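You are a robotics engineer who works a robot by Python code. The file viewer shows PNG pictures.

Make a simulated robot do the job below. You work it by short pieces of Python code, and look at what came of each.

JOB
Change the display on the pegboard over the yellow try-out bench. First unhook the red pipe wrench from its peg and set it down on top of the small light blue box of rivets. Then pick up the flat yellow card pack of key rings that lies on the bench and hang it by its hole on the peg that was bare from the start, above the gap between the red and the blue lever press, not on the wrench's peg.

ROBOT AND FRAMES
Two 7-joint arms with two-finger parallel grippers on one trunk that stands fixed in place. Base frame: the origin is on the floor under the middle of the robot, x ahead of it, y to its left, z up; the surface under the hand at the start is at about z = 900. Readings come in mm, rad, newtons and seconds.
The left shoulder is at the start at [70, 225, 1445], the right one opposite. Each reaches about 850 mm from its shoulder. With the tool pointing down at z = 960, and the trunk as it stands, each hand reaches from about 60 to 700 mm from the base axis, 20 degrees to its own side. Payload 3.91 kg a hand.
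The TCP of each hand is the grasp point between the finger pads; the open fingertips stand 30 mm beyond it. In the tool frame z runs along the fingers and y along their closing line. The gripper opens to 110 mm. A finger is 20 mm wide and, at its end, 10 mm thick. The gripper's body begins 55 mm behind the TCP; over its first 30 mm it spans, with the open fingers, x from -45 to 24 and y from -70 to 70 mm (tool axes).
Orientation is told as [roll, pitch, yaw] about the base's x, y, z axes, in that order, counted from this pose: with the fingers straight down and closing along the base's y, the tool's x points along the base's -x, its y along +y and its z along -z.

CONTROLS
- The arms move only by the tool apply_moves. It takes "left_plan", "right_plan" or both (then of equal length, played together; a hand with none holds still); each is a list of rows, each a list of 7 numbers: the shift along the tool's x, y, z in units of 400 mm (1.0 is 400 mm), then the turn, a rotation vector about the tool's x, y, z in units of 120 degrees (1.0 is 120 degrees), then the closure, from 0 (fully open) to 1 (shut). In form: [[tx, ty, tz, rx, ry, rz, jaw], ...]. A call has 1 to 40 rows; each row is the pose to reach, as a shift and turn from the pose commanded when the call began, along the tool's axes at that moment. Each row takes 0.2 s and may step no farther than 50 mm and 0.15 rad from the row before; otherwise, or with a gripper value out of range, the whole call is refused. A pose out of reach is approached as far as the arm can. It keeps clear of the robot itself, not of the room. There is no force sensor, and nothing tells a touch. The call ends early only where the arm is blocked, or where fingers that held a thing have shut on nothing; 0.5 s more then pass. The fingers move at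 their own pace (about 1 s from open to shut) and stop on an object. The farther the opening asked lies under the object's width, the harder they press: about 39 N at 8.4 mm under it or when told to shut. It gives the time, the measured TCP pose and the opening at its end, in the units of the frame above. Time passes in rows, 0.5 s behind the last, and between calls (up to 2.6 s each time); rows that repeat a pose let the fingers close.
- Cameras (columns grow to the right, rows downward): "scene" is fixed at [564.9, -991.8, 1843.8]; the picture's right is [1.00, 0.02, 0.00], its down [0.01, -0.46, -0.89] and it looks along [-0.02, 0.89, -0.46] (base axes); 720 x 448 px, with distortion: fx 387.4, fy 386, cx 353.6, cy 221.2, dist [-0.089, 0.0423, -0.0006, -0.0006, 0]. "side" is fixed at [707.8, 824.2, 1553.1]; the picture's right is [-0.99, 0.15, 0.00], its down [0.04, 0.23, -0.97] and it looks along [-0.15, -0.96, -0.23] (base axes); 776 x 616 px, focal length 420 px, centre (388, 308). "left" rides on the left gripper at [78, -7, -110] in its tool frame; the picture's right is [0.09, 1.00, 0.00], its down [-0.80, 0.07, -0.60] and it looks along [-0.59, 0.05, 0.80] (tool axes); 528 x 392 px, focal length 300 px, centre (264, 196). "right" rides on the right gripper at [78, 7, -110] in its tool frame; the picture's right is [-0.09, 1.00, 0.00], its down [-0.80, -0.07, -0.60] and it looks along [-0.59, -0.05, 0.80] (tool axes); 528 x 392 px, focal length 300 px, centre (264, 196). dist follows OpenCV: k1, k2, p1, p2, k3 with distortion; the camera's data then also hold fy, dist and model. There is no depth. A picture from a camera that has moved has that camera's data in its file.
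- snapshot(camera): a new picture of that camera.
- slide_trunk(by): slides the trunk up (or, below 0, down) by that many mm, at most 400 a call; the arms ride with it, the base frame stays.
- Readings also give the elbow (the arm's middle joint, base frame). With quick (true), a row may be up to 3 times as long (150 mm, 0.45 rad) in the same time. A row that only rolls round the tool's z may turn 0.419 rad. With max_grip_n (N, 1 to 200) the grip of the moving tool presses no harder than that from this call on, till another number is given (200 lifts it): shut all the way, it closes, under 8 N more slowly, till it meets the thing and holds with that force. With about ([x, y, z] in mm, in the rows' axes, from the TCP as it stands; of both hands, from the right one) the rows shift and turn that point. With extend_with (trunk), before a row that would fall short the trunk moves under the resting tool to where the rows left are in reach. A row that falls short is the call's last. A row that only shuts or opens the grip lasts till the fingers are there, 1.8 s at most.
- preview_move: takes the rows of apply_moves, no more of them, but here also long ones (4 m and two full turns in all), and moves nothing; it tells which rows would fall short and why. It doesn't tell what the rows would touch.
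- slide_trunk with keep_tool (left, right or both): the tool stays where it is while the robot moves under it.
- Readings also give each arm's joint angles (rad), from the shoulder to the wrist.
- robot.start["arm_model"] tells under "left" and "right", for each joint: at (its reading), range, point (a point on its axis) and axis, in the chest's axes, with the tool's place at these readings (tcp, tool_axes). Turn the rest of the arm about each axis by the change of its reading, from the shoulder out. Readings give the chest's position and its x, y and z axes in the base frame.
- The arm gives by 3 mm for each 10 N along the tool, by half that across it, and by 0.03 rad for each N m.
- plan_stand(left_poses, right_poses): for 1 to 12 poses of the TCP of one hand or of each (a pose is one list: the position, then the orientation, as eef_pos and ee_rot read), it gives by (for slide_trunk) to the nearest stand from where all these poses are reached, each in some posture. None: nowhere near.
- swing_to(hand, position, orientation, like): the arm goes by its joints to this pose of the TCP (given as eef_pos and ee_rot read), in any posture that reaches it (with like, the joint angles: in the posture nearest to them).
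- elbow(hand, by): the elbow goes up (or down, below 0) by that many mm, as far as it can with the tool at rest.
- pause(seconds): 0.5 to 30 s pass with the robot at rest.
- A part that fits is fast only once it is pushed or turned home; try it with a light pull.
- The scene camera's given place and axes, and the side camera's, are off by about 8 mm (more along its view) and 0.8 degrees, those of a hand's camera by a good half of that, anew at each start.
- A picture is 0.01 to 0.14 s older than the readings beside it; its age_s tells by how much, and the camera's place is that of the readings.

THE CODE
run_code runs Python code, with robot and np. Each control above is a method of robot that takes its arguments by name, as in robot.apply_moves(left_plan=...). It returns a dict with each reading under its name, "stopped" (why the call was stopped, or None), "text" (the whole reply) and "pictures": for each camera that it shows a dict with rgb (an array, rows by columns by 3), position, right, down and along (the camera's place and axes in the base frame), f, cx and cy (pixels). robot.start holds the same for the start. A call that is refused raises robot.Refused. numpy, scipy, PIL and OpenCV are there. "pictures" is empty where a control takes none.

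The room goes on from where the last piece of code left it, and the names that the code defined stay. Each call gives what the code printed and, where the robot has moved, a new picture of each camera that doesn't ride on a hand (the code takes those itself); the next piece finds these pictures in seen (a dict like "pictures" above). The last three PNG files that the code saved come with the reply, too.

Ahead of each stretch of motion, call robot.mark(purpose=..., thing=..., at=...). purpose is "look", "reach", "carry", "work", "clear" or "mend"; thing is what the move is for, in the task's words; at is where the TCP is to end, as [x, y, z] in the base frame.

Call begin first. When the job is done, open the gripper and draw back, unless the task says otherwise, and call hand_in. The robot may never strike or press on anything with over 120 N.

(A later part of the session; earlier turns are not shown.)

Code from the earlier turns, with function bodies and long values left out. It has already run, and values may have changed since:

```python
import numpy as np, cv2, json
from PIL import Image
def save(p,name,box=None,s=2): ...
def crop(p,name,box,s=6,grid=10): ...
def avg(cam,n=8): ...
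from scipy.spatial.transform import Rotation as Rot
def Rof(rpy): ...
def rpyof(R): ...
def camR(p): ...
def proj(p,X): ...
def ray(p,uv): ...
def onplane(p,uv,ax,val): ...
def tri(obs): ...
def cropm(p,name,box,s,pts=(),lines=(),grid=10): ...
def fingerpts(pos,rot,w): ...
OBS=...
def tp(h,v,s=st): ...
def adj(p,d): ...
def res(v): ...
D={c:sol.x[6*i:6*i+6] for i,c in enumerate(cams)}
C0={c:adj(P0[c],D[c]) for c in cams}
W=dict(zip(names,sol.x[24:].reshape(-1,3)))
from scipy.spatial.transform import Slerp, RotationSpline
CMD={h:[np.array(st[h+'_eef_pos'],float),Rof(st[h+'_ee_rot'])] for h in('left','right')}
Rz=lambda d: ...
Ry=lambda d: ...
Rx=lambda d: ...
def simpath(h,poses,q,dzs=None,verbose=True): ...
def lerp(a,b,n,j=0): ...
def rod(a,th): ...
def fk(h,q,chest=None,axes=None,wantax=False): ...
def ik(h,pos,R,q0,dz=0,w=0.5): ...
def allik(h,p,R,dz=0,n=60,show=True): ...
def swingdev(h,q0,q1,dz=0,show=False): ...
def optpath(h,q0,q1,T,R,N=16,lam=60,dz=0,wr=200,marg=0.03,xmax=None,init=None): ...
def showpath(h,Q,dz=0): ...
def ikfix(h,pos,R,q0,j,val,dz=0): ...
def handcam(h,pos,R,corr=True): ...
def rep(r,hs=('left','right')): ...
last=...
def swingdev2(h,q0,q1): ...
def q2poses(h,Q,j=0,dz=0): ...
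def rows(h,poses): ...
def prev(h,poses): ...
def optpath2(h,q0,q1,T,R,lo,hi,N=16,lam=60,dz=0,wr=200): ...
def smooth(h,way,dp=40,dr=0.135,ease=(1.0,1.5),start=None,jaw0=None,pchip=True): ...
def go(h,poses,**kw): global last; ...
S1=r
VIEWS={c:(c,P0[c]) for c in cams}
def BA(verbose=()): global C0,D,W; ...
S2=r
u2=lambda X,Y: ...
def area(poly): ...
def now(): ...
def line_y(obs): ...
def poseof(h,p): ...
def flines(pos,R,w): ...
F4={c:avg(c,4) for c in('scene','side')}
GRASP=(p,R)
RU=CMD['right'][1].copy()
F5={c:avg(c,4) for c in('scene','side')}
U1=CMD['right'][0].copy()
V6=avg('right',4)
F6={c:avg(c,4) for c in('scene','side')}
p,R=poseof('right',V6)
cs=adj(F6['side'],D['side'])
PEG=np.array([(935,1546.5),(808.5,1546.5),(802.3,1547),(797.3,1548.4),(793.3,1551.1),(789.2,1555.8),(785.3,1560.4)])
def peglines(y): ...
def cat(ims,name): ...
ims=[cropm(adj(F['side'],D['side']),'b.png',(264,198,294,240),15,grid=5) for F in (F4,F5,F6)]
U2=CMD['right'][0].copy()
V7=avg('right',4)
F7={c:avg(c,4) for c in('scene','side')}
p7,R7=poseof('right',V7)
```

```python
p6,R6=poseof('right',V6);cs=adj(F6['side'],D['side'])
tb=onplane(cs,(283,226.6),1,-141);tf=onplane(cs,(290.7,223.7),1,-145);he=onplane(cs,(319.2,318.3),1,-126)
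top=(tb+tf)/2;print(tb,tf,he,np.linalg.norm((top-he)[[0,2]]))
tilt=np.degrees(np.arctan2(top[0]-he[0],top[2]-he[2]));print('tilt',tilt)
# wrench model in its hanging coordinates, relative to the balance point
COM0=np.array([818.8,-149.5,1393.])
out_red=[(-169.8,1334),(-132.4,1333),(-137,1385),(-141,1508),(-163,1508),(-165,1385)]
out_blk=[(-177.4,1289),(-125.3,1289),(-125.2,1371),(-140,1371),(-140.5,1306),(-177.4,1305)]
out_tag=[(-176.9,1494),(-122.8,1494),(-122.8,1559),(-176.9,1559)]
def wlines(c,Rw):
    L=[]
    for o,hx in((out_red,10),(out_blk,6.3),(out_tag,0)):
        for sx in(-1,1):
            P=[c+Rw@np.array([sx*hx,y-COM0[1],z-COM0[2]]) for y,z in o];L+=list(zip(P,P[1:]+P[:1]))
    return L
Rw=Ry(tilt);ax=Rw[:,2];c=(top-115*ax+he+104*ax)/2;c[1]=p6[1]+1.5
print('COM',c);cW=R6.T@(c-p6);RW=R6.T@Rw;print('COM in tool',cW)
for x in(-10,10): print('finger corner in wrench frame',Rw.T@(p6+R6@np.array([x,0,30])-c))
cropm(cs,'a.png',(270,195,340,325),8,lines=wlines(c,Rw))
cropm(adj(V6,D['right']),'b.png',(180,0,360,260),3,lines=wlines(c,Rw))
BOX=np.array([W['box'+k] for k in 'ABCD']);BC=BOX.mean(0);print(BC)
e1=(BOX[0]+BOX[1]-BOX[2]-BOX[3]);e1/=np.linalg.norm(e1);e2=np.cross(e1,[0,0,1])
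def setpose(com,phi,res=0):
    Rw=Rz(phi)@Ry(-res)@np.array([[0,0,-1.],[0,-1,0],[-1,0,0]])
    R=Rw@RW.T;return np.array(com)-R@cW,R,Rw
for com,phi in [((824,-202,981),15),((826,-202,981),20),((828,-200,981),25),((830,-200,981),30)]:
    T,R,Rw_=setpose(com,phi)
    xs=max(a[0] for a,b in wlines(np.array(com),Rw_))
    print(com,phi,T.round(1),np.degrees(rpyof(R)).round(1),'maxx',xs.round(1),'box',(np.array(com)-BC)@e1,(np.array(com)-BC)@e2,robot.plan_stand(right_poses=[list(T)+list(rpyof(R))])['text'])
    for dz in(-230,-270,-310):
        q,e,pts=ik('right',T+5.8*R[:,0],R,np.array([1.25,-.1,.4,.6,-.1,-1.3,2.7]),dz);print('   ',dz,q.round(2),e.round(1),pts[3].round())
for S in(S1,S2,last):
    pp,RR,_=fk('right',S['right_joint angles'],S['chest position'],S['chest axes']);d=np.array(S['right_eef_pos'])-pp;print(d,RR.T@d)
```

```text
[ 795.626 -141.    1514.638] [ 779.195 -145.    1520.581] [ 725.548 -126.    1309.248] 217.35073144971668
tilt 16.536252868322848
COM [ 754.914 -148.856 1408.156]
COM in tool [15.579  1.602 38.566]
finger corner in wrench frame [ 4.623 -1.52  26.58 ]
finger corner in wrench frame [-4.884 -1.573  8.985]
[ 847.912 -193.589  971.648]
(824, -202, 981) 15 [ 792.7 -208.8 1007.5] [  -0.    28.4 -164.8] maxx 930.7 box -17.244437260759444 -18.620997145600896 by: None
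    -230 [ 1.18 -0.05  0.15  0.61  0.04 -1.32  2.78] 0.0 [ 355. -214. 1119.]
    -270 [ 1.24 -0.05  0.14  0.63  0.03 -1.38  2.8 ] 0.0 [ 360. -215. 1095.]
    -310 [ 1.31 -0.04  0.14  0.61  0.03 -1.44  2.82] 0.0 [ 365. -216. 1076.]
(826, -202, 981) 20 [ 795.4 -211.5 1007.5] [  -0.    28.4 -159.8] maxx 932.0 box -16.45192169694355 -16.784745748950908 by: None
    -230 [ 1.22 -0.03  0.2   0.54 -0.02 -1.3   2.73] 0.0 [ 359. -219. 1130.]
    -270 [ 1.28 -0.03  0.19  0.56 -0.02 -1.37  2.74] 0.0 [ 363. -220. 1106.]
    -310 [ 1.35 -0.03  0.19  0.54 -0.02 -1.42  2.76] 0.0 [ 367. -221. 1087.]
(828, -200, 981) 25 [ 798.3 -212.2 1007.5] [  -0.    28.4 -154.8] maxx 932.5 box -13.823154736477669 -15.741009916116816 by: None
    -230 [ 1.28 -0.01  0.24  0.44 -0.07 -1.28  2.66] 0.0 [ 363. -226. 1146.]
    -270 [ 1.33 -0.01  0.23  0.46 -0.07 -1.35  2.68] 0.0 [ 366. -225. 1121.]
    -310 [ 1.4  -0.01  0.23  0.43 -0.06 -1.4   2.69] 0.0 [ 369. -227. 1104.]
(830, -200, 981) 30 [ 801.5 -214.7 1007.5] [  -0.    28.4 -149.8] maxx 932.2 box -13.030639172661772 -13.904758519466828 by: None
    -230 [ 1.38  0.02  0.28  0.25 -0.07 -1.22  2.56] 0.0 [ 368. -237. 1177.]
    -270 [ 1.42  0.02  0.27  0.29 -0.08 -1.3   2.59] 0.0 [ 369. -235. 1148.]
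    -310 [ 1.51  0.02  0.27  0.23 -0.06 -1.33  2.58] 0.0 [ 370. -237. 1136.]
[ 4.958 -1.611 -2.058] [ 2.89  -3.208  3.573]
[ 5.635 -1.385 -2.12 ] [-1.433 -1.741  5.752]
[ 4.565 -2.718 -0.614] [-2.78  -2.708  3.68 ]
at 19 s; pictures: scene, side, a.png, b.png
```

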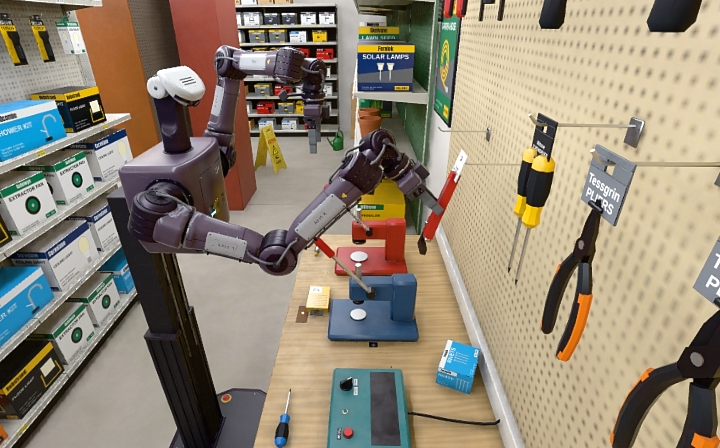

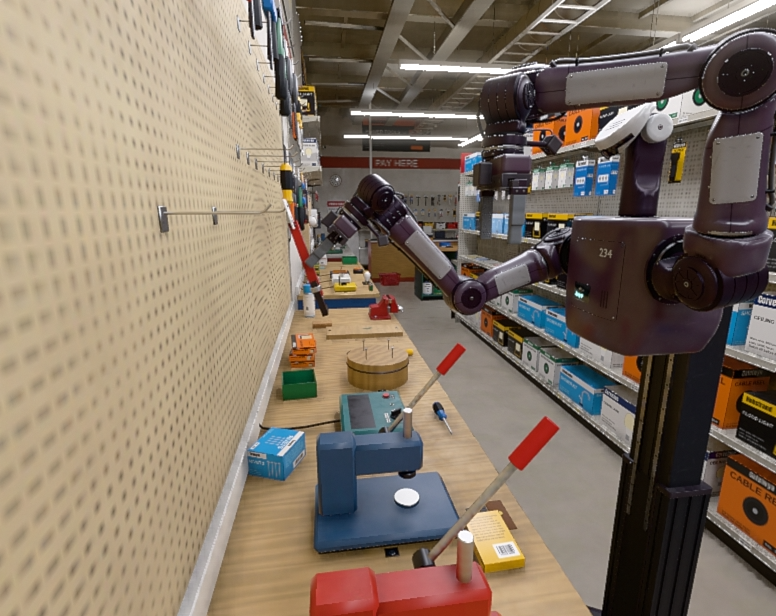

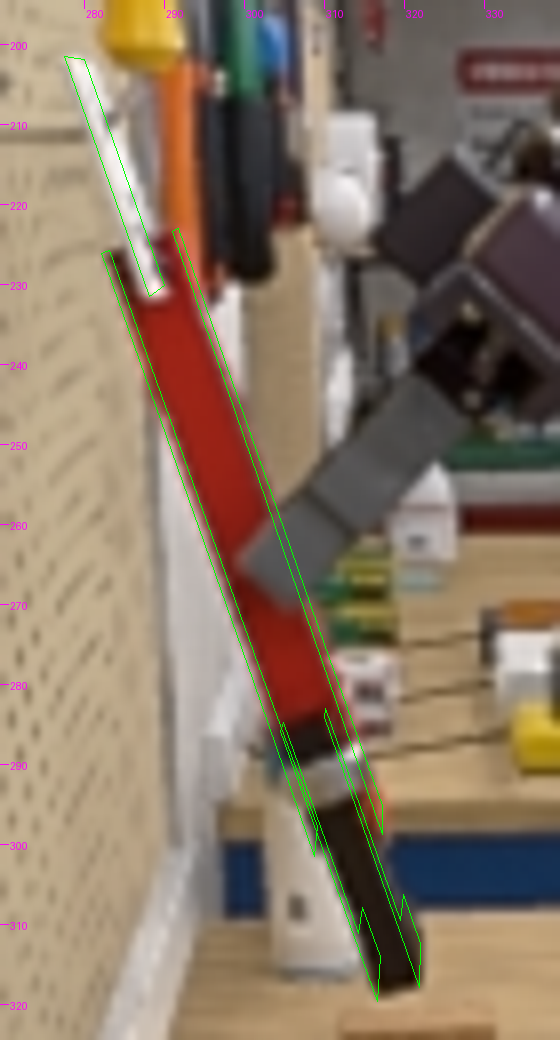

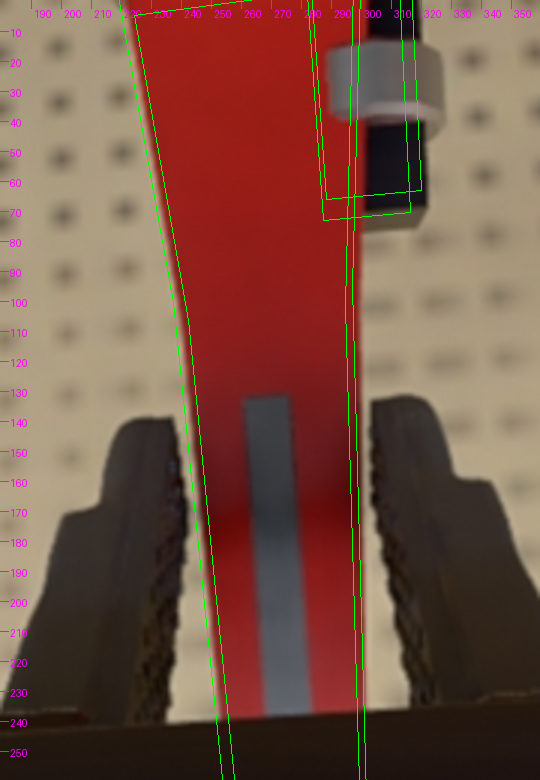

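```python
OFF=np.array([5.3,-1.5,-1.2])
def simpath(h,poses,q,dzs=None,verbose=True):
    out=[]
    for i,(p,R,*_) in enumerate(poses):
        q,e,pts=ik(h,np.array(p)-OFF,R,np.array(q,float),0 if dzs is None else (dzs if np.isscalar(dzs) else dzs[i]))
        if verbose: print(i,np.round(p),q.round(2),'err %.1f'%e,'elbow',pts[3].round(),'J5',pts[4].round())
        out.append(q)
    return out
U3=CMD['right'][0].copy()
un=[(U3+[dx,0,dz],RU,1.0) for dx,dz in[(-5,2.5),(-13,5),(-26,4)]]
for com,phi in [((826,-202,981),20),((828,-200,981),25),((830,-200,981),30)]:
  T,R,Rw_=setpose(com,phi)
  for dz in(250,290):
    Te=T+[-20,0,dz+55]
    S=Slerp([0,1],Rot.from_matrix([RU,R]))
    mid=[(U3+[-30,-8,-15],S(.12).as_matrix(),1.0),((U3+Te)/2+[-25,0,-10],S(.55).as_matrix(),1.0),(Te,R,1.0)]
    pa=un+smooth('right',mid,start=un[-1],ease=(.5,2))
    print(com,phi,dz,len(pa),prev('right',pa+lerp((Te,R),(T+[0,0,dz],R),3,1.0)))
```

```text
(826, -202, 981) 20 250 26 every row is in reach
(826, -202, 981) 20 290 26 every row is in reach
(828, -200, 981) 25 250 25 every row is in reach
(828, -200, 981) 25 290 25 every row is in reach
(830, -200, 981) 30 250 25 every row is in reach
(830, -200, 981) 30 290 25 every row is in reach
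at 19 s; pictures: scene, side
```

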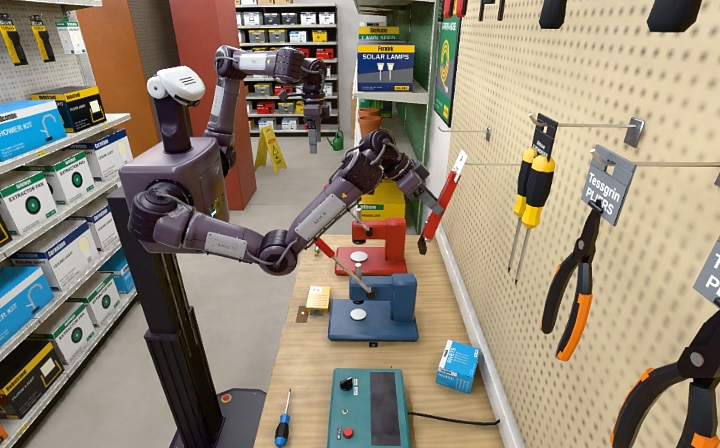

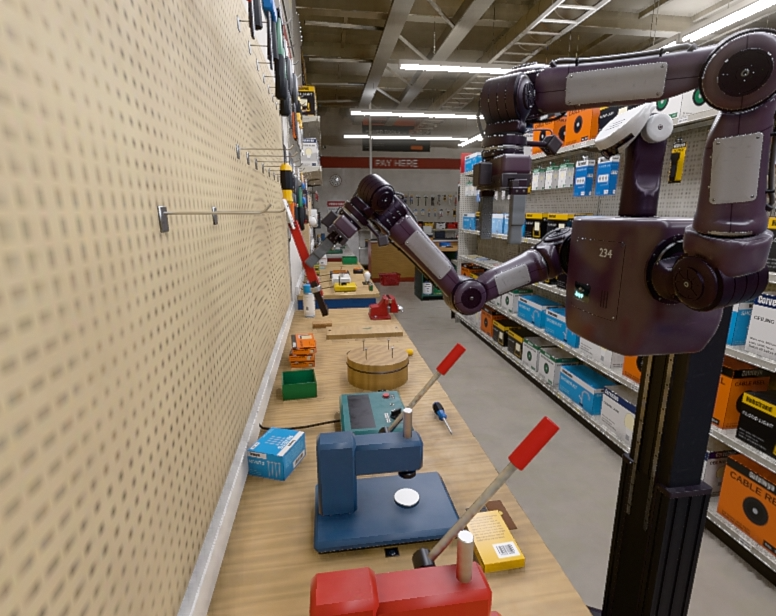

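```python
def segd(P,a,b):
    a=np.array(a,float);b=np.array(b,float);t=np.clip((P-a)@(b-a)/((b-a)@(b-a)),0,1);return np.linalg.norm(P-a-t[:,None]*(b-a),axis=1)
def boxd(P,lo,hi): return np.linalg.norm(np.maximum(0,np.maximum(np.array(lo)-P,P-np.array(hi))),axis=1)
OBST={'wpeg':lambda P:np.minimum(segd(P,(785,-150,1560),(797,-150,1547)),segd(P,(797,-150,1547),(936,-150,1547)))-2.5,
'bpeg':lambda P:np.minimum(segd(P,(785,147.5,1560),(797,147.5,1547)),segd(P,(797,147.5,1547),(936,147.5,1547)))-2.5,
'wall':lambda P:938-P[:,0],'bench':lambda P:boxd(P,(290,-1500,0),(940,650,901)),
'blever':lambda P:segd(P,W['bhandle'],(585,-14,1085))-13,'rlever':lambda P:segd(P,W['rhandle'],(585,355,1103))-13,
'bpress':lambda P:np.minimum(np.minimum(boxd(P,(520,-5,900),(725,65,1112)),boxd(P,(450,-70,900),(750,128,930))),segd(P,(549,30,1100),(549,30,1147))-9),
'rpress':lambda P:np.minimum(boxd(P,(520,365,900),(725,435,1165)),boxd(P,(450,300,900),(750,498,930))),
'teal':lambda P:np.minimum(boxd(P,(480,-475,900),(675,-220,962)),boxd(P,(495,-310,900),(545,-255,990))),
'tools':lambda P:boxd(P,(780,-900,1420),(940,-440,1750))}
HAND=np.array([[x,y,z,0] for x in(-24,24) for y in(-70,-35,0,35,70) for z in(-55,-100)]+[[-48,y,z,0] for y in(-20,20) for z in(-62,-100)]+[[0,0,-118,42],[0,0,-150,36],[0,0,-190,52],[92,0,-125,27]],float)
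def handpts(p,R,w):
    F=np.array([[x,s*(w/2+t),z,0] for s in(-1,1) for x in(-10,10) for t,z in((0,30),(9,30),(10,5),(15,0),(15,-30))],float)
    A=np.r_[HAND,F];return p+A[:,:3]@R.T,A[:,3]
def clearance(poses,w,extra=None,dz=0):
    best={k:(1e9,-1) for k in OBST}
    for i,(p,R,*_) in enumerate(poses):
        p=np.array(p)+[0,0,dz];P,rad=handpts(p,R,w)
        if extra is not None:
            E=p+extra@R.T;P=np.r_[P,E];rad=np.r_[rad,np.zeros(len(E))]
        for k,f in OBST.items():
            d=(f(P)-rad).min()
            if d<best[k][0]: best[k]=(round(float(d)),i)
    return best
WP=np.array([a+(b-a)*t for a,b in wlines(cW,RW) for t in(0,.33,.66)])
COMs=np.array([828,-200,981.]);PHI=25;Ts,Rs,_=setpose(COMs,PHI);DZ=260
Te=Ts+[-20,0,DZ+50];S=Slerp([0,1],Rot.from_matrix([RU,Rs]))
mid=[(U3+[-32,-8,-15],S(.12).as_matrix(),1.0),((U3+Te)/2+[-35,0,-15],S(.55).as_matrix(),1.0),(Te,Rs,1.0)]
pa=un+smooth('right',mid,start=un[-1],ease=(1,2.5),dr=0.125)
print(len(pa),clearance(pa[2:],31,WP));print(clearance([(Te-[0,0,z],Rs) for z in range(0,DZ+1,20)]+[(Ts,Rs)],31,WP))
print(clearance([(CMD['left'][0]-[0,0,z],CMD['left'][1]) for z in range(0,DZ+1,20)],110))
print(prev('right',pa+lerp((Te,Rs),(Ts+[0,0,DZ],Rs),3,1.0)))
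_=simpath('right',pa[::3]+[pa[-1]],last['right_joint angles'])
```

```text
28 {'wpeg': (17, 2), 'bpeg': (250, 15), 'wall': (26, 25), 'bench': (370, 12), 'blever': (209, 8), 'rlever': (466, 8), 'bpress': (177, 13), 'rpress': (454, 14), 'teal': (318, 25), 'tools': (138, 14)}
{'wpeg': (63, 0), 'bpeg': (329, 0), 'wall': (6, 14), 'bench': (70, 14), 'blever': (184, 13), 'rlever': (518, 13), 'bpress': (134, 14), 'rpress': (462, 14), 'teal': (19, 14), 'tools': (142, 0)}
{'wpeg': (402, 1), 'bpeg': (312, 8), 'wall': (467, 0), 'bench': (339, 13), 'blever': (66, 13), 'rlever': (135, 13), 'bpress': (149, 13), 'rpress': (203, 13), 'teal': (406, 13), 'tools': (608, 11)}
every row is in reach
0 [ 723. -150. 1455.] [ 1.14 -0.07  0.    1.3  -0.67 -1.68  0.69] err 0.0 elbow [ 350. -203. 1338.] J5 [ 549. -197. 1544.]
1 [ 701. -152. 1453.] [ 1.09 -0.1   0.02  1.41 -0.66 -1.76  0.72] err 0.0 elbow [ 343. -194. 1323.] J5 [ 530. -194. 1539.]
2 [ 697. -160. 1432.] [ 1.05 -0.08 -0.03  1.43 -0.51 -1.79  0.96] err 0.0 elbow [ 339. -202. 1312.] J5 [ 529. -189. 1524.]
3 [ 700. -167. 1411.] [ 1.03 -0.05 -0.07  1.4  -0.35 -1.81  1.2 ] err 0.0 elbow [ 338. -209. 1308.] J5 [ 537. -185. 1511.]
4 [ 708. -173. 1392.] [ 1.03 -0.04 -0.1   1.34 -0.19 -1.8   1.42] err 0.0 elbow [ 338. -213. 1308.] J5 [ 548. -183. 1499.]
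5 [ 717. -180. 1372.] [ 1.05 -0.04 -0.09  1.26 -0.04 -1.79  1.62] err 0.0 elbow [ 339. -213. 1312.] J5 [ 563. -185. 1488.]
6 [ 731. -189. 1353.] [ 1.07 -0.05 -0.05  1.15  0.11 -1.76  1.8 ] err 0.0 elbow [ 343. -210. 1319.] J5 [ 580. -191. 1478.]
7 [ 748. -198. 1337.] [ 1.12 -0.07  0.02  1.02  0.25 -1.7   1.97] err 0.0 elbow [ 349. -205. 1333.] J5 [ 599. -198. 1471.]
8 [ 767. -207. 1324.] [ 1.2  -0.09  0.12  0.86  0.36 -1.61  2.15] err 0.0 elbow [ 355. -201. 1353.] J5 [ 618. -208. 1466.]
9 [ 778. -212. 1318.] [ 1.25 -0.1   0.2   0.76  0.42 -1.54  2.26] err 0.0 elbow [ 360. -200. 1368.] J5 [ 628. -215. 1465.]
10 [ 778. -212. 1318.] [ 1.25 -0.1   0.2   0.76  0.42 -1.54  2.26] err 0.0 elbow [ 360. -200. 1368.] J5 [ 628. -215. 1465.]
at 19 s; pictures: scene, side
```

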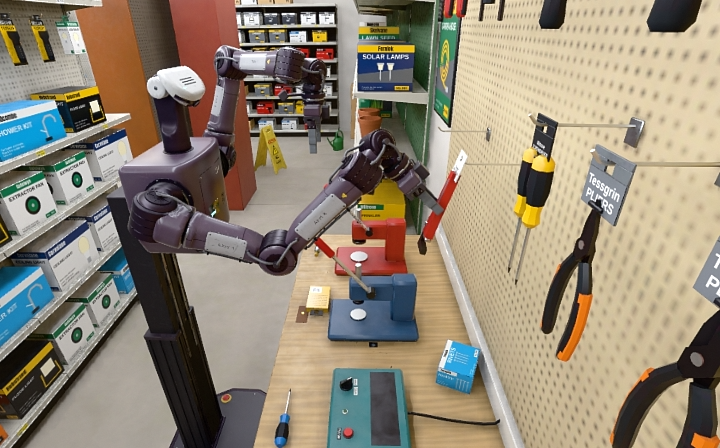

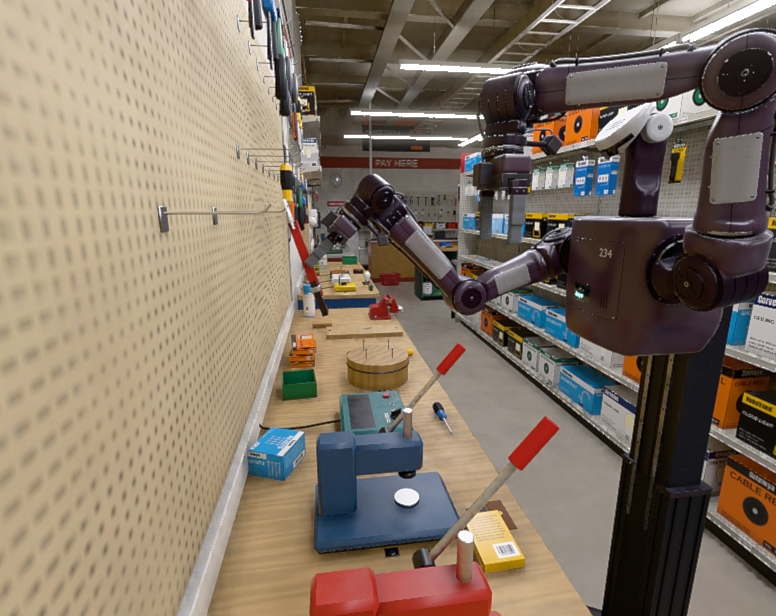

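```python
robot.mark(purpose='carry',thing='red pipe wrench',at=[float(x) for x in Ts])
r=go('right',[(U3+[dx,0,dz],RU,1.0) for dx,dz in[(-5,1.8),(-14,4),(-22,4)]])
V8=avg('right',4);F8={c:avg(c,4) for c in('scene','side')}
cat([cropm(adj(F['side'],D['side']),'b.png',(270,185,350,325),5) for F in (F7,F8)],'b.png')
cat([cropm(adj(V,D['right']),'a.png',(180,0,360,260),3) for V in (V7,V8)],'a.png')
```

```text
t 19.6 stopped None
right [702.0, -150.0, 1455.6] [ -0.4 -45.    0.2] 31.4 [1.093, -0.106, 0.033, 1.412, -0.688, -1.756, 0.677] elbow [341.6, -193.3, 1326.0]
chest [6.9, -1.1, 1444.9]
err [-4.3  0.5 -0.5] [-0.005  0.    -0.002]
at 20 s; pictures: scene, side, b.png, a.png
```

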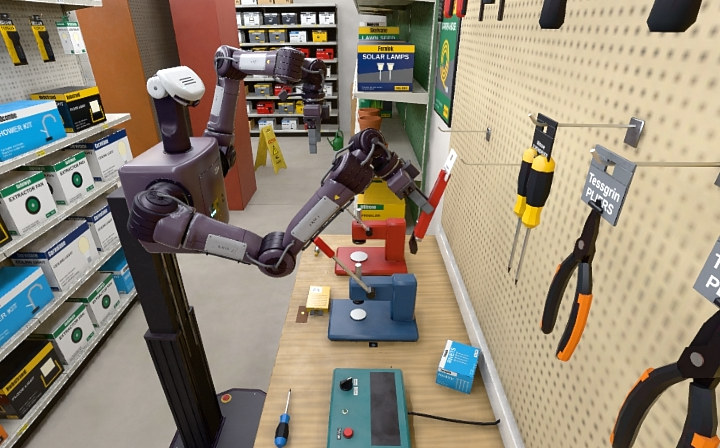

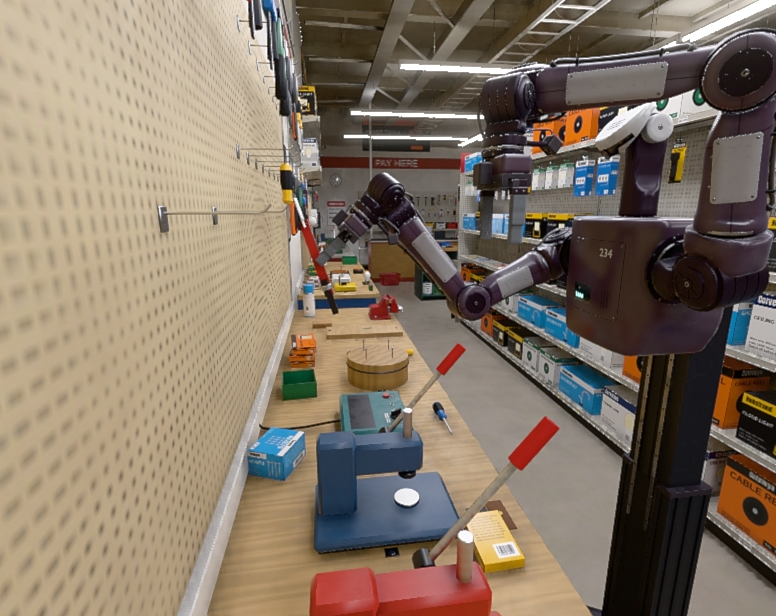

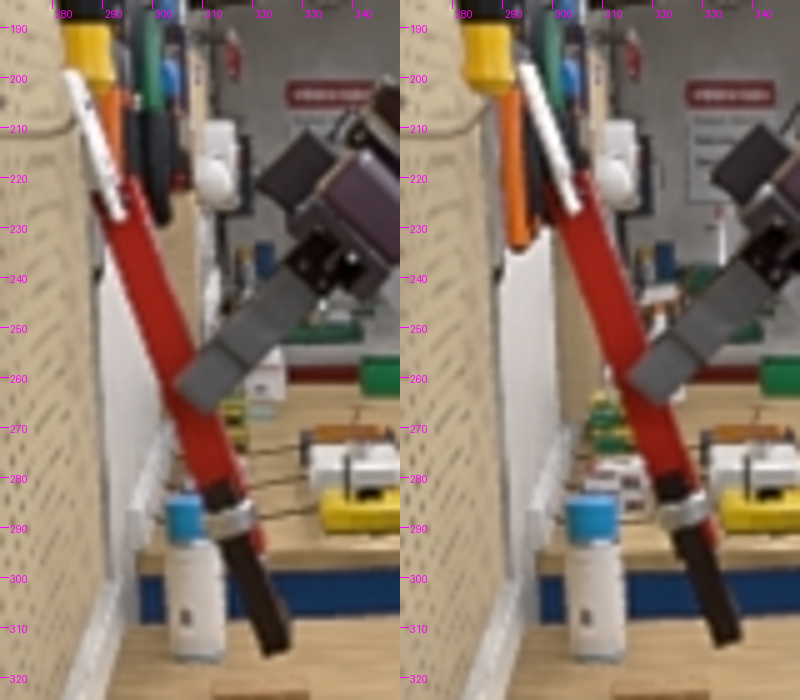

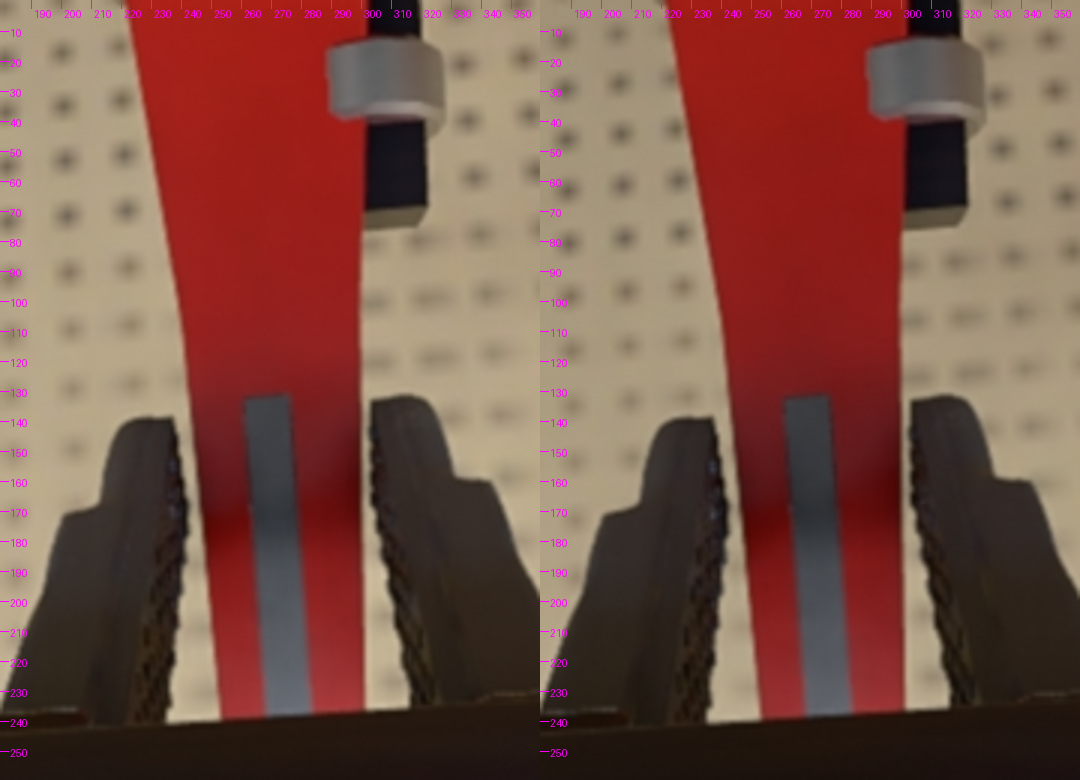

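```python
mid=[(U3+[-28,-8,-15],S(.12).as_matrix(),1.0),((U3+Te)/2+[-30,0,-15],S(.55).as_matrix(),1.0),(Te,Rs,1.0)]
pa=smooth('right',mid,ease=(1,2.5),dr=0.13)
print(len(pa),clearance(pa,31,WP));t=prev('right',pa+lerp((Te,Rs),(Ts+[0,0,DZ],Rs),3,1.0));print(t)
assert 'every row' in t
robot.mark(purpose='carry',thing='red pipe wrench',at=[float(x) for x in Ts])
r=go('right',pa)
V9=avg('right',4);F9={c:avg(c,4) for c in('scene','side')}
p,R=poseof('right',V9)
L=wlines(p+R@cW,R@RW)
cropm(adj(F9['side'],D['side']),'b.png',(220,220,400,330),6,lines=L)
cat([cropm(adj(V,D['right']),'a.png',(160,0,380,260),3) for V in (V8,V9)],'a.png')
```

```text
24 {'wpeg': (13, 1), 'bpeg': (248, 13), 'wall': (26, 23), 'bench': (370, 10), 'blever': (213, 7), 'rlever': (468, 7), 'bpress': (177, 11), 'rpress': (454, 13), 'teal': (318, 23), 'tools': (136, 13)}
every row is in reach
t 24.8 stopped None
right [776.6, -212.4, 1318.6] [   0.5   28.5 -154.6] 31.4 [1.225, -0.098, 0.19, 0.803, 0.414, -1.564, 2.262] elbow [356.9, -200.1, 1360.9]
chest [7.8, -1.0, 1445.6]
err [-1.7 -0.2  1.1] [-0.006 -0.005 -0.001]
at 25 s; pictures: scene, side, b.png, a.png
```

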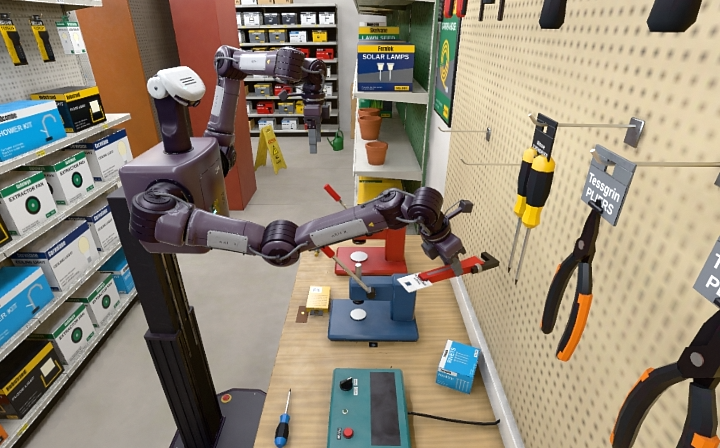

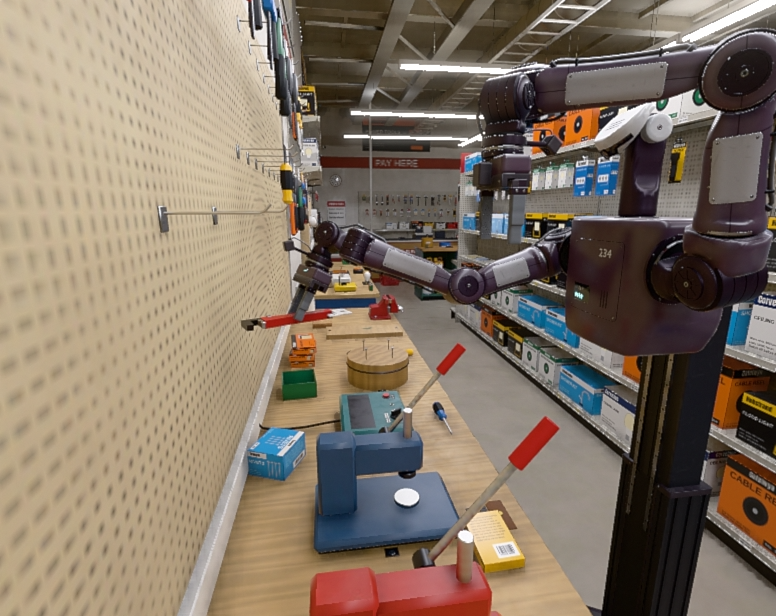

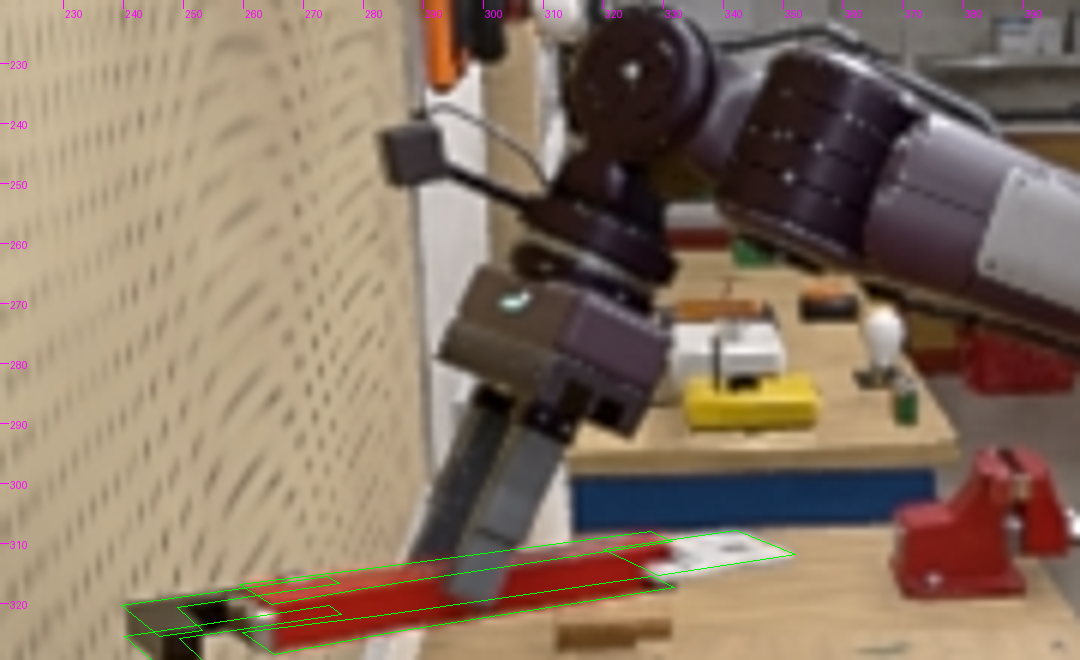

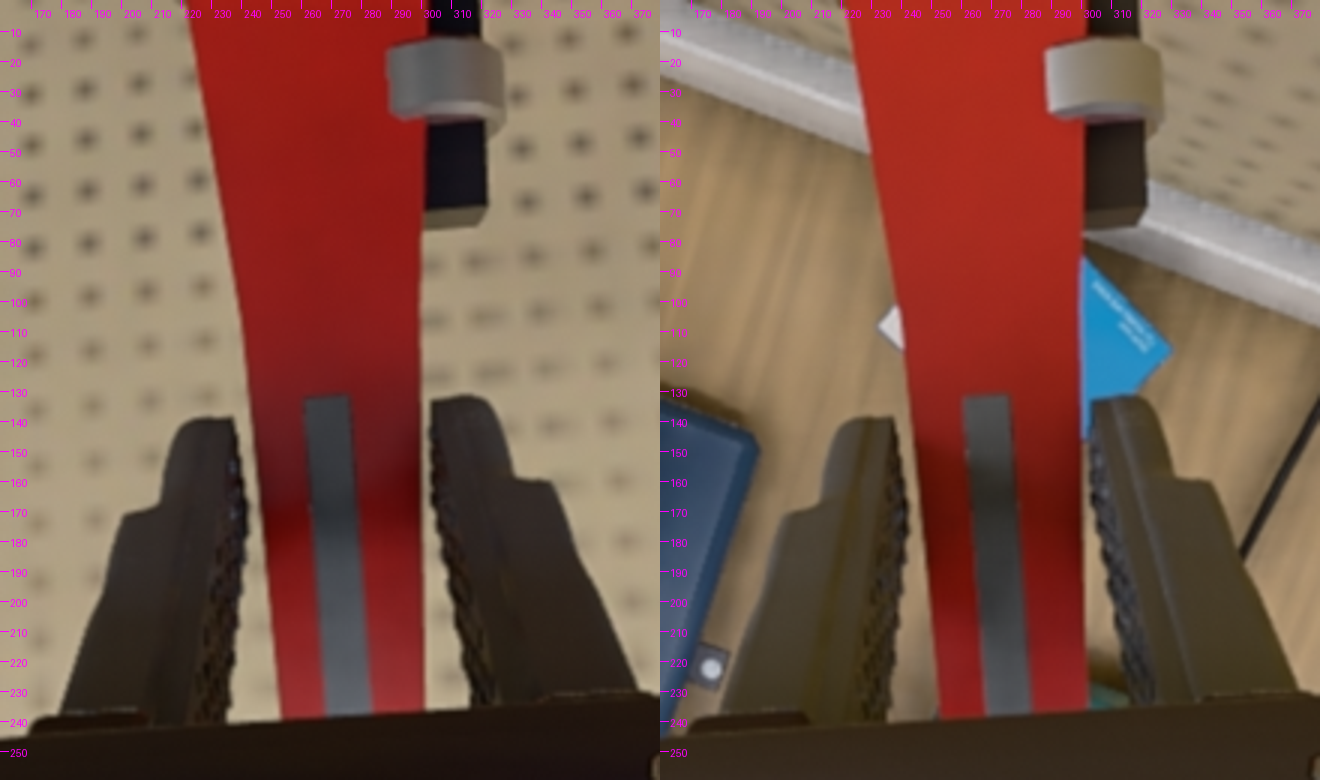

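```python
robot.mark(purpose='carry',thing='red pipe wrench',at=[float(x) for x in Ts])
r=robot.slide_trunk(by=-DZ);last=r;rep(r);print(r['trunk travel left (down, up)'])
for h in CMD: CMD[h][0]=CMD[h][0]-[0,0,DZ];print(h,np.array(r[h+'_eef_pos'])-CMD[h][0])
V10=avg('right',4);L10=avg('left',4);F10={c:avg(c,4) for c in('scene','side')};S10=r
p,R=poseof('right',V10)
BL=list(zip(BOX,np.roll(BOX,1,0)))
L=wlines(p+R@cW,R@RW)+BL
cat([cropm(adj(F10['side'],D['side']),'b.png',(230,380,370,490),5,lines=L),cropm(adj(F10['scene'],D['scene']),'b.png',(375,300,505,410),5,lines=L)],'b.png')
cropm(adj(V10,D['right']),'a.png',(0,0,528,260),2.5,lines=BL,grid=20)
cropm(adj(L10,D['left']),'c.png',(0,0,528,260),2.5,pts=[W[k] for k in W if k.startswith('pk')]+[W['bdisc'],W['bbolt+']],grid=20)
```

```text
t 28.6 stopped None
left [417.3, 135.9, 1270.4] [0.1 0.1 0. ] 110.2 [2.946, 0.215, -2.391, 1.599, -1.473, 1.276, 2.402] elbow [141.2, 275.3, 1472.1]
right [776.5, -211.4, 1058.8] [   0.    28.4 -154.9] 31.4 [1.232, -0.098, 0.199, 0.792, 0.412, -1.562, 2.262] elbow [360.1, -199.9, 1105.5]
chest [5.8, 0.4, 1185.1]
[-680.0, 260.0]
left [-1.2  0.3  0.6]
right [-1.825  0.783  1.276]
at 29 s; pictures: scene, side, b.png, a.png, c.png
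```

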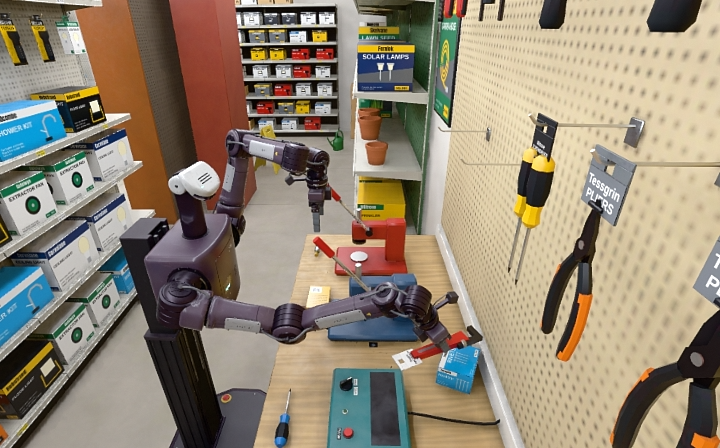

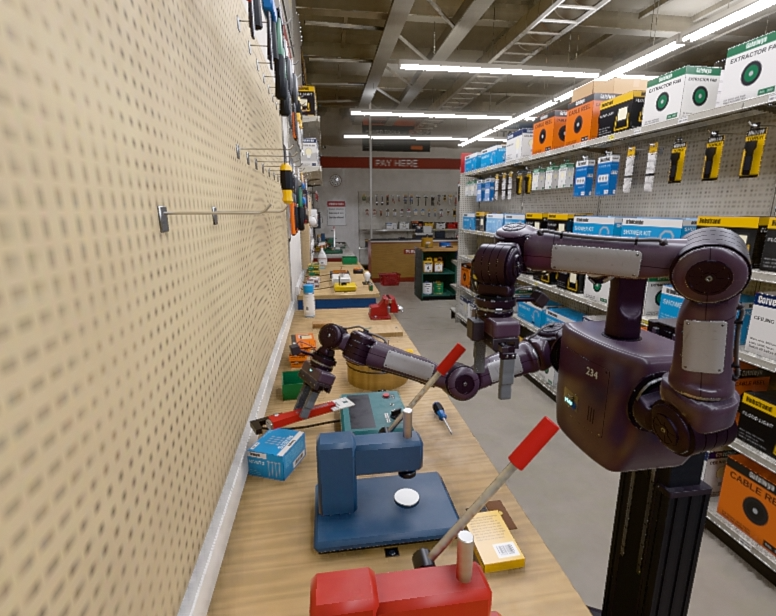

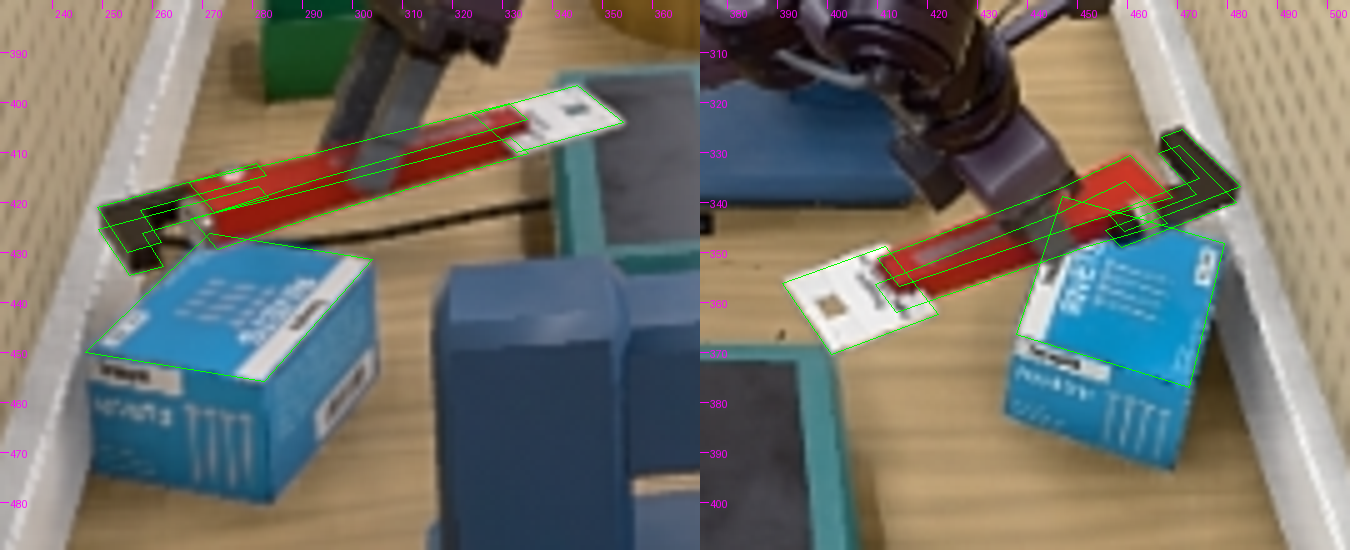

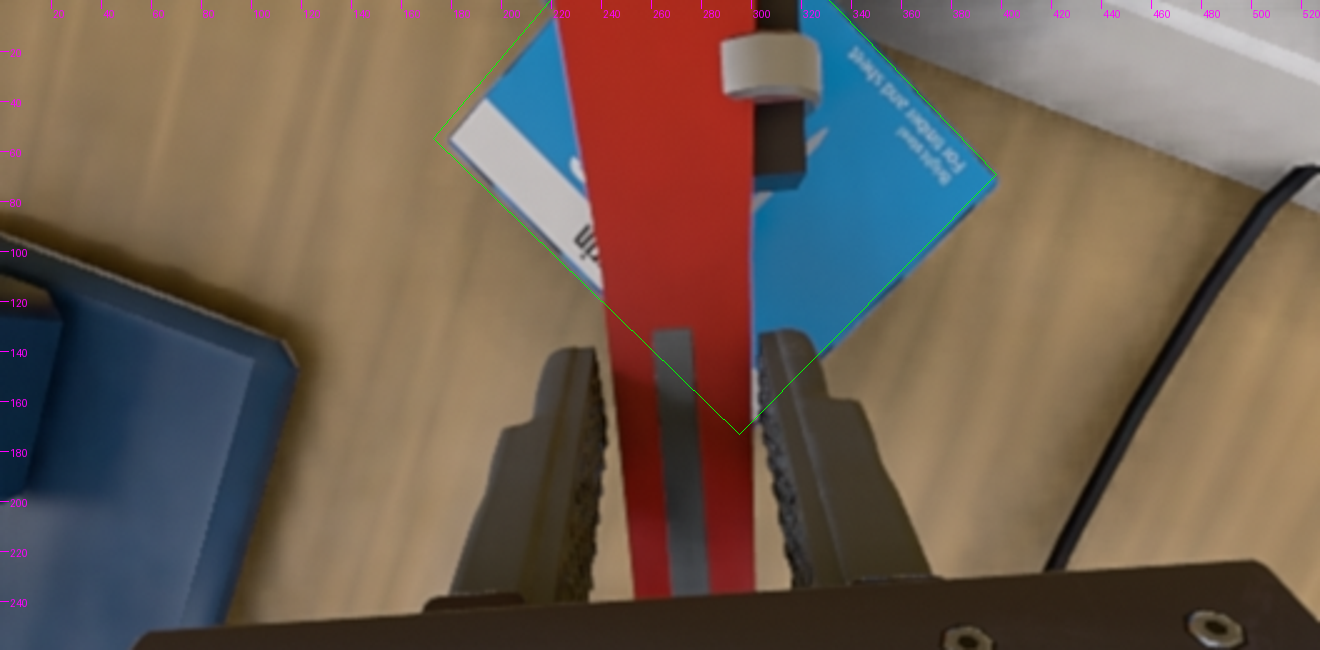

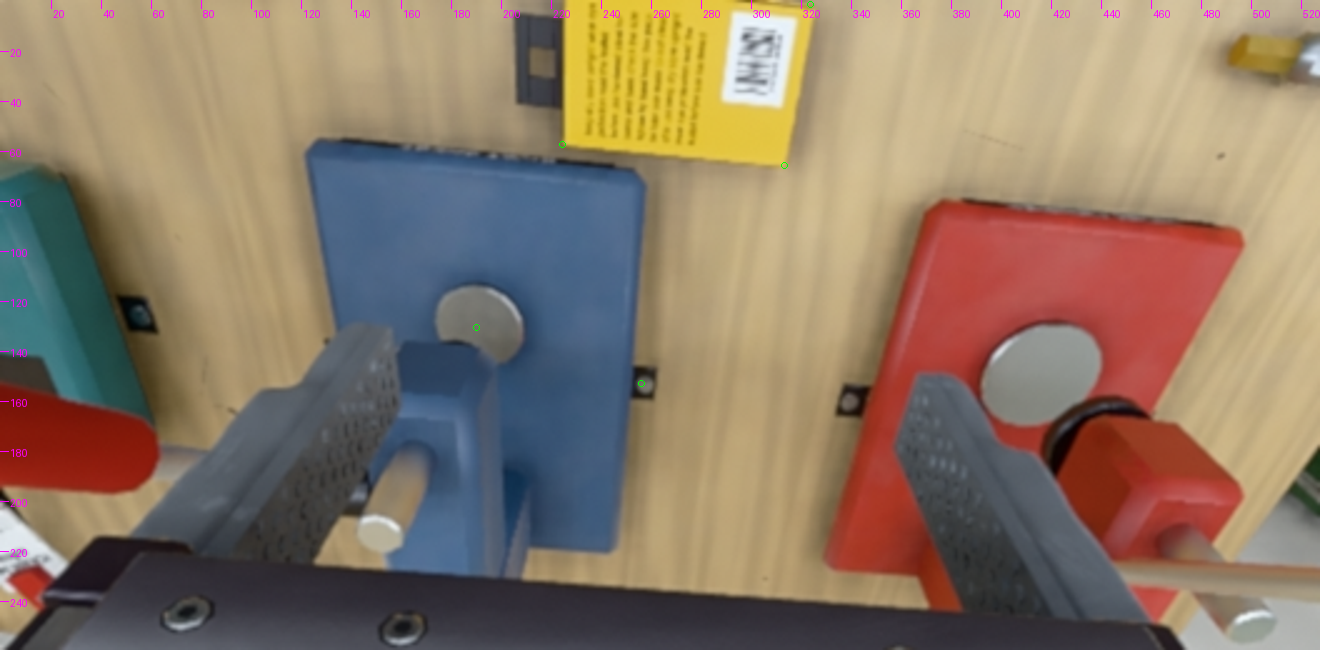

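```python
VIEWS['v9']=('right',V9);VIEWS['v10']=('right',V10);VIEWS['l10']=('left',L10)
OBS['boxA'].update(v10=(179.2,54.7),v9=(232.0,107.8));OBS['boxC'].update(v10=(399,71.5),v9=(330.7,116.2));OBS['bbolt-']['v9']=(176.5,222.2)
for n,uv in {'pk+-':(225.1,58.3),'pk++':(314.3,65.9),'pk-+':(325.1,1.5),'bbolt+':(257.5,152.7),'bram':(151.9,211.9),'rram':(500.3,249.5),'rdisc':(415.9,148.7),'speck':(92.7,163.5)}.items(): OBS[n]['l10']=uv
BA(('box','pk','bare','w_','speck','bbolt'))
crop(L10,'a.png',(190,0,340,80),9)
```

```text
scene [-5.535  6.456 -6.033  0.003  0.005 -0.001]
side [-0.876 -3.055  6.775 -0.003  0.005 -0.   ]
left [ 1.602  2.192 -5.157  0.002  0.007  0.007]
right [-4.329  1.793  4.587  0.007  0.003 -0.003]
boxA [ 828.4 -121.8  968. ] [('scene', 0.1, 1.0), ('side', -0.6, -0.0), ('v10', -0.5, 0.0), ('v9', 1.4, 0.3)]
boxB [ 917.5 -158.4  969.6] [('scene', -0.9, -0.3), ('side', -0.1, 0.2), ('right', -0.7, 0.4)]
boxC [ 868.8 -268.   971.4] [('scene', -0.2, 0.2), ('side', 0.7, -0.5), ('right', -0.2, -0.2), ('v10', -0.3, -0.3), ('v9', 0.7, 0.1)]
boxD [ 780.6 -228.2  969.5] [('scene', -0.2, 0.1), ('side', 0.0, 0.1), ('right', -0.0, 0.3)]
boxDb [ 780.1 -227.6  901.6] [('scene', -0.1, -0.3), ('side', -0.2, 0.0), ('right', -0.4, -0.2)]
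boxCb [ 872.3 -266.1  899.1] [('scene', -0.1, 0.1), ('right', 0.1, 0.1)]
pk-+ [361.5 210.1 922.5] [('scene', 0.1, -0.2), ('side', 0.2, 0.1), ('l10', -0.2, 0.1)]
pk++ [440.6 211.1 920.5] [('scene', 0.3, -0.2), ('side', -0.0, 0.0), ('left', 0.3, 0.0), ('l10', -0.2, -0.2)]
pk+- [441.7  81.6 919.6] [('scene', 0.1, -0.1), ('left', 0.0, 0.2), ('right', 0.0, 0.4), ('l10', -0.0, -0.5)]
pk-- [360.5  79.6 922. ] [('scene', -0.0, -0.0), ('side', -0.0, 0.0)]
bare_tip [ 786.3  148.6 1560.1] [('scene', -0.3, -0.3), ('side', 0.0, -0.5), ('v1', 0.1, -0.5)]
bare_bend [ 798.4  148.5 1548.4] [('scene', -0.9, -0.4), ('side', -0.3, 0.2)]
bare_root [ 937.1  149.1 1547.8] [('scene', 0.5, 0.0), ('side', 0.5, 0.0), ('v1', -0.3, -0.0)]
w_tip [ 786.2 -150.1 1559.7] [('scene', 0.1, 0.0), ('side', 0.0, -0.4), ('v1', 0.1, -0.2)]
w_bend [ 799.  -150.2 1547.4] [('scene', -0.2, -0.2), ('side', -0.2, 0.1)]
bbolt- [599.8 -79.  903.1] [('scene', -0.1, 0.1), ('right', -0.1, 0.2), ('v9', -0.2, 0.0)]
bbolt+ [599.8 139.6 903.8] [('left', 0.2, 0.2), ('side', 0.3, 0.1), ('l10', -0.3, 0.1)]
speck [ 654.  -166.9  898.4] [('scene', -0.1, 0.2), ('left', 0.4, 0.0), ('right', -0.0, -0.1), ('l10', -0.2, 0.2)]
w_root [ 937.1 -149.8 1546.8] [('v1', -0.3, -0.1), ('side', 0.2, -0.2)]
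[('scene', 0.5, -0.2), ('scene', -0.9, 0.2), ('scene', -0.1, -0.1), ('scene', -0.2, 0.3), ('side', -1.1, 0.8), ('side', 0.3, -0.2), ('side', 0.0, -0.6), ('side', -0.9, -0.3), ('left', 2.2, -0.5), ('left', -0.3, -0.3), ('right', 1.3, -0.2), ('right', 1.6, 2.3), ('right', -0.0, -0.6), ('right', -1.1, 2.2), ('left', 2.5, 1.4), ('left', -1.1, 0.4), ('scene', 0.3, -0.1), ('scene', -0.0, -0.1)]
at 29 s; pictures: a.png
```

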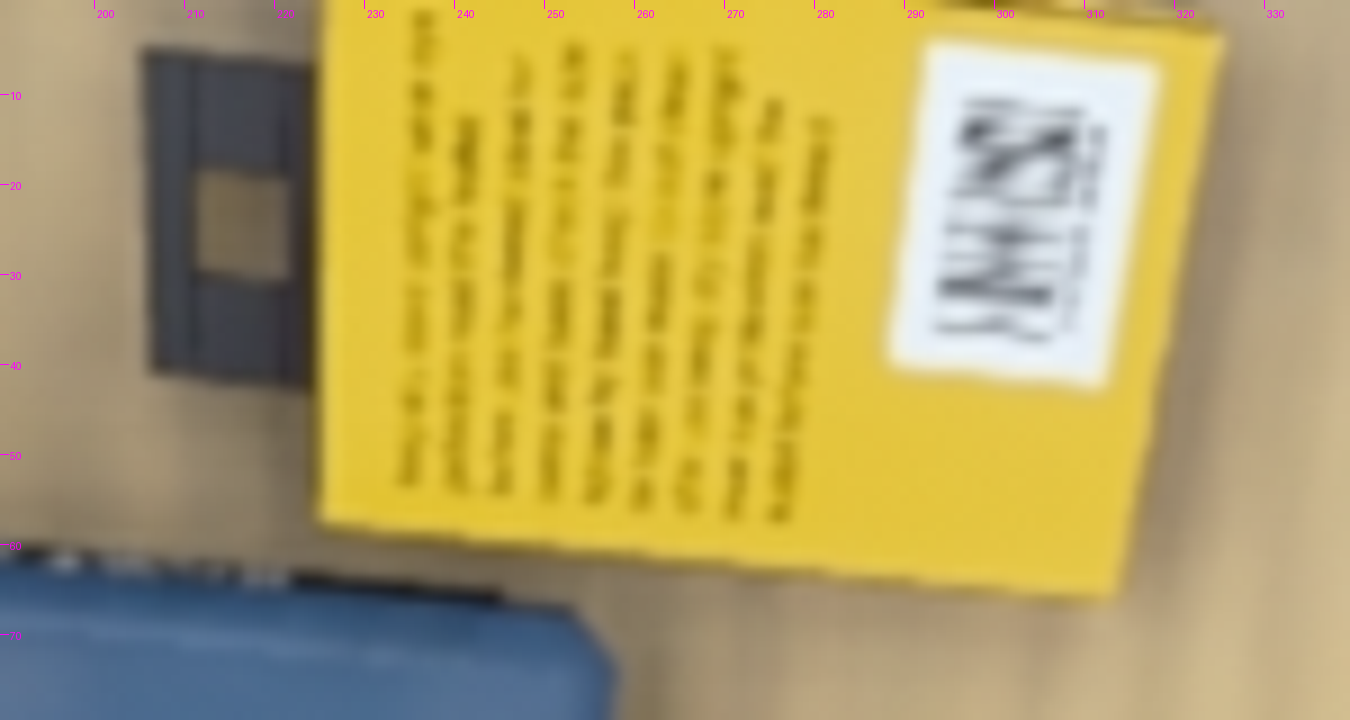

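```python
for uv in[(527,84.5),(360,19.5)]: print('foot',onplane(C0['v10'],uv,2,900).round(1))
for uv in[(470,4),(527,28)]: print('edge',[onplane(C0['v10'],uv,0,x).round(1) for x in(921,925)])
COMs=np.array([828.5,-201,978.8]);Ts,Rs,_=setpose(COMs,PHI)
pa=smooth('right',[(Ts+[-2,0,16],Rs,1.0),(Ts,Rs,1.0)],dp=15,ease=(1,2.5))
for x in pa: print(x[0].round(1))
print(prev('right',pa),clearance(pa,31,WP))
RL=[((x,-400,z),(x,0,z)) for x,z in[(921,900),(921,950),(921,960),(939,960)]]
cat([cropm(C0['side'],'b.png',(220,400,300,500),7,lines=RL),cropm(C0['scene'],'b.png',(440,310,520,410),7,lines=RL)],'b.png')
```

```text
foot [ 922.5 -397.   900. ]
foot [ 922.9 -237.7  900. ]
edge [array([ 921. , -292.8,  973.4]), array([ 925. , -295.4,  966.8])]
edge [array([ 921. , -333.9,  971.7]), array([ 925. , -337.7,  965.1])]
[ 782.5 -212.4 1052.3]
[ 789.7 -212.9 1040.9]
[ 795.  -213.1 1028.5]
[ 797.7 -213.2 1016.5]
[ 798.6 -213.2 1008.7]
[ 798.8 -213.2 1005.3]
every row is in reach {'wpeg': (302, 0), 'bpeg': (460, 0), 'wall': (5, 4), 'bench': (68, 5), 'blever': (186, 0), 'rlever': (519, 0), 'bpress': (134, 5), 'rpress': (463, 5), 'teal': (17, 5), 'tools': (235, 0)}
at 29 s; pictures: scene, side, b.png
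```

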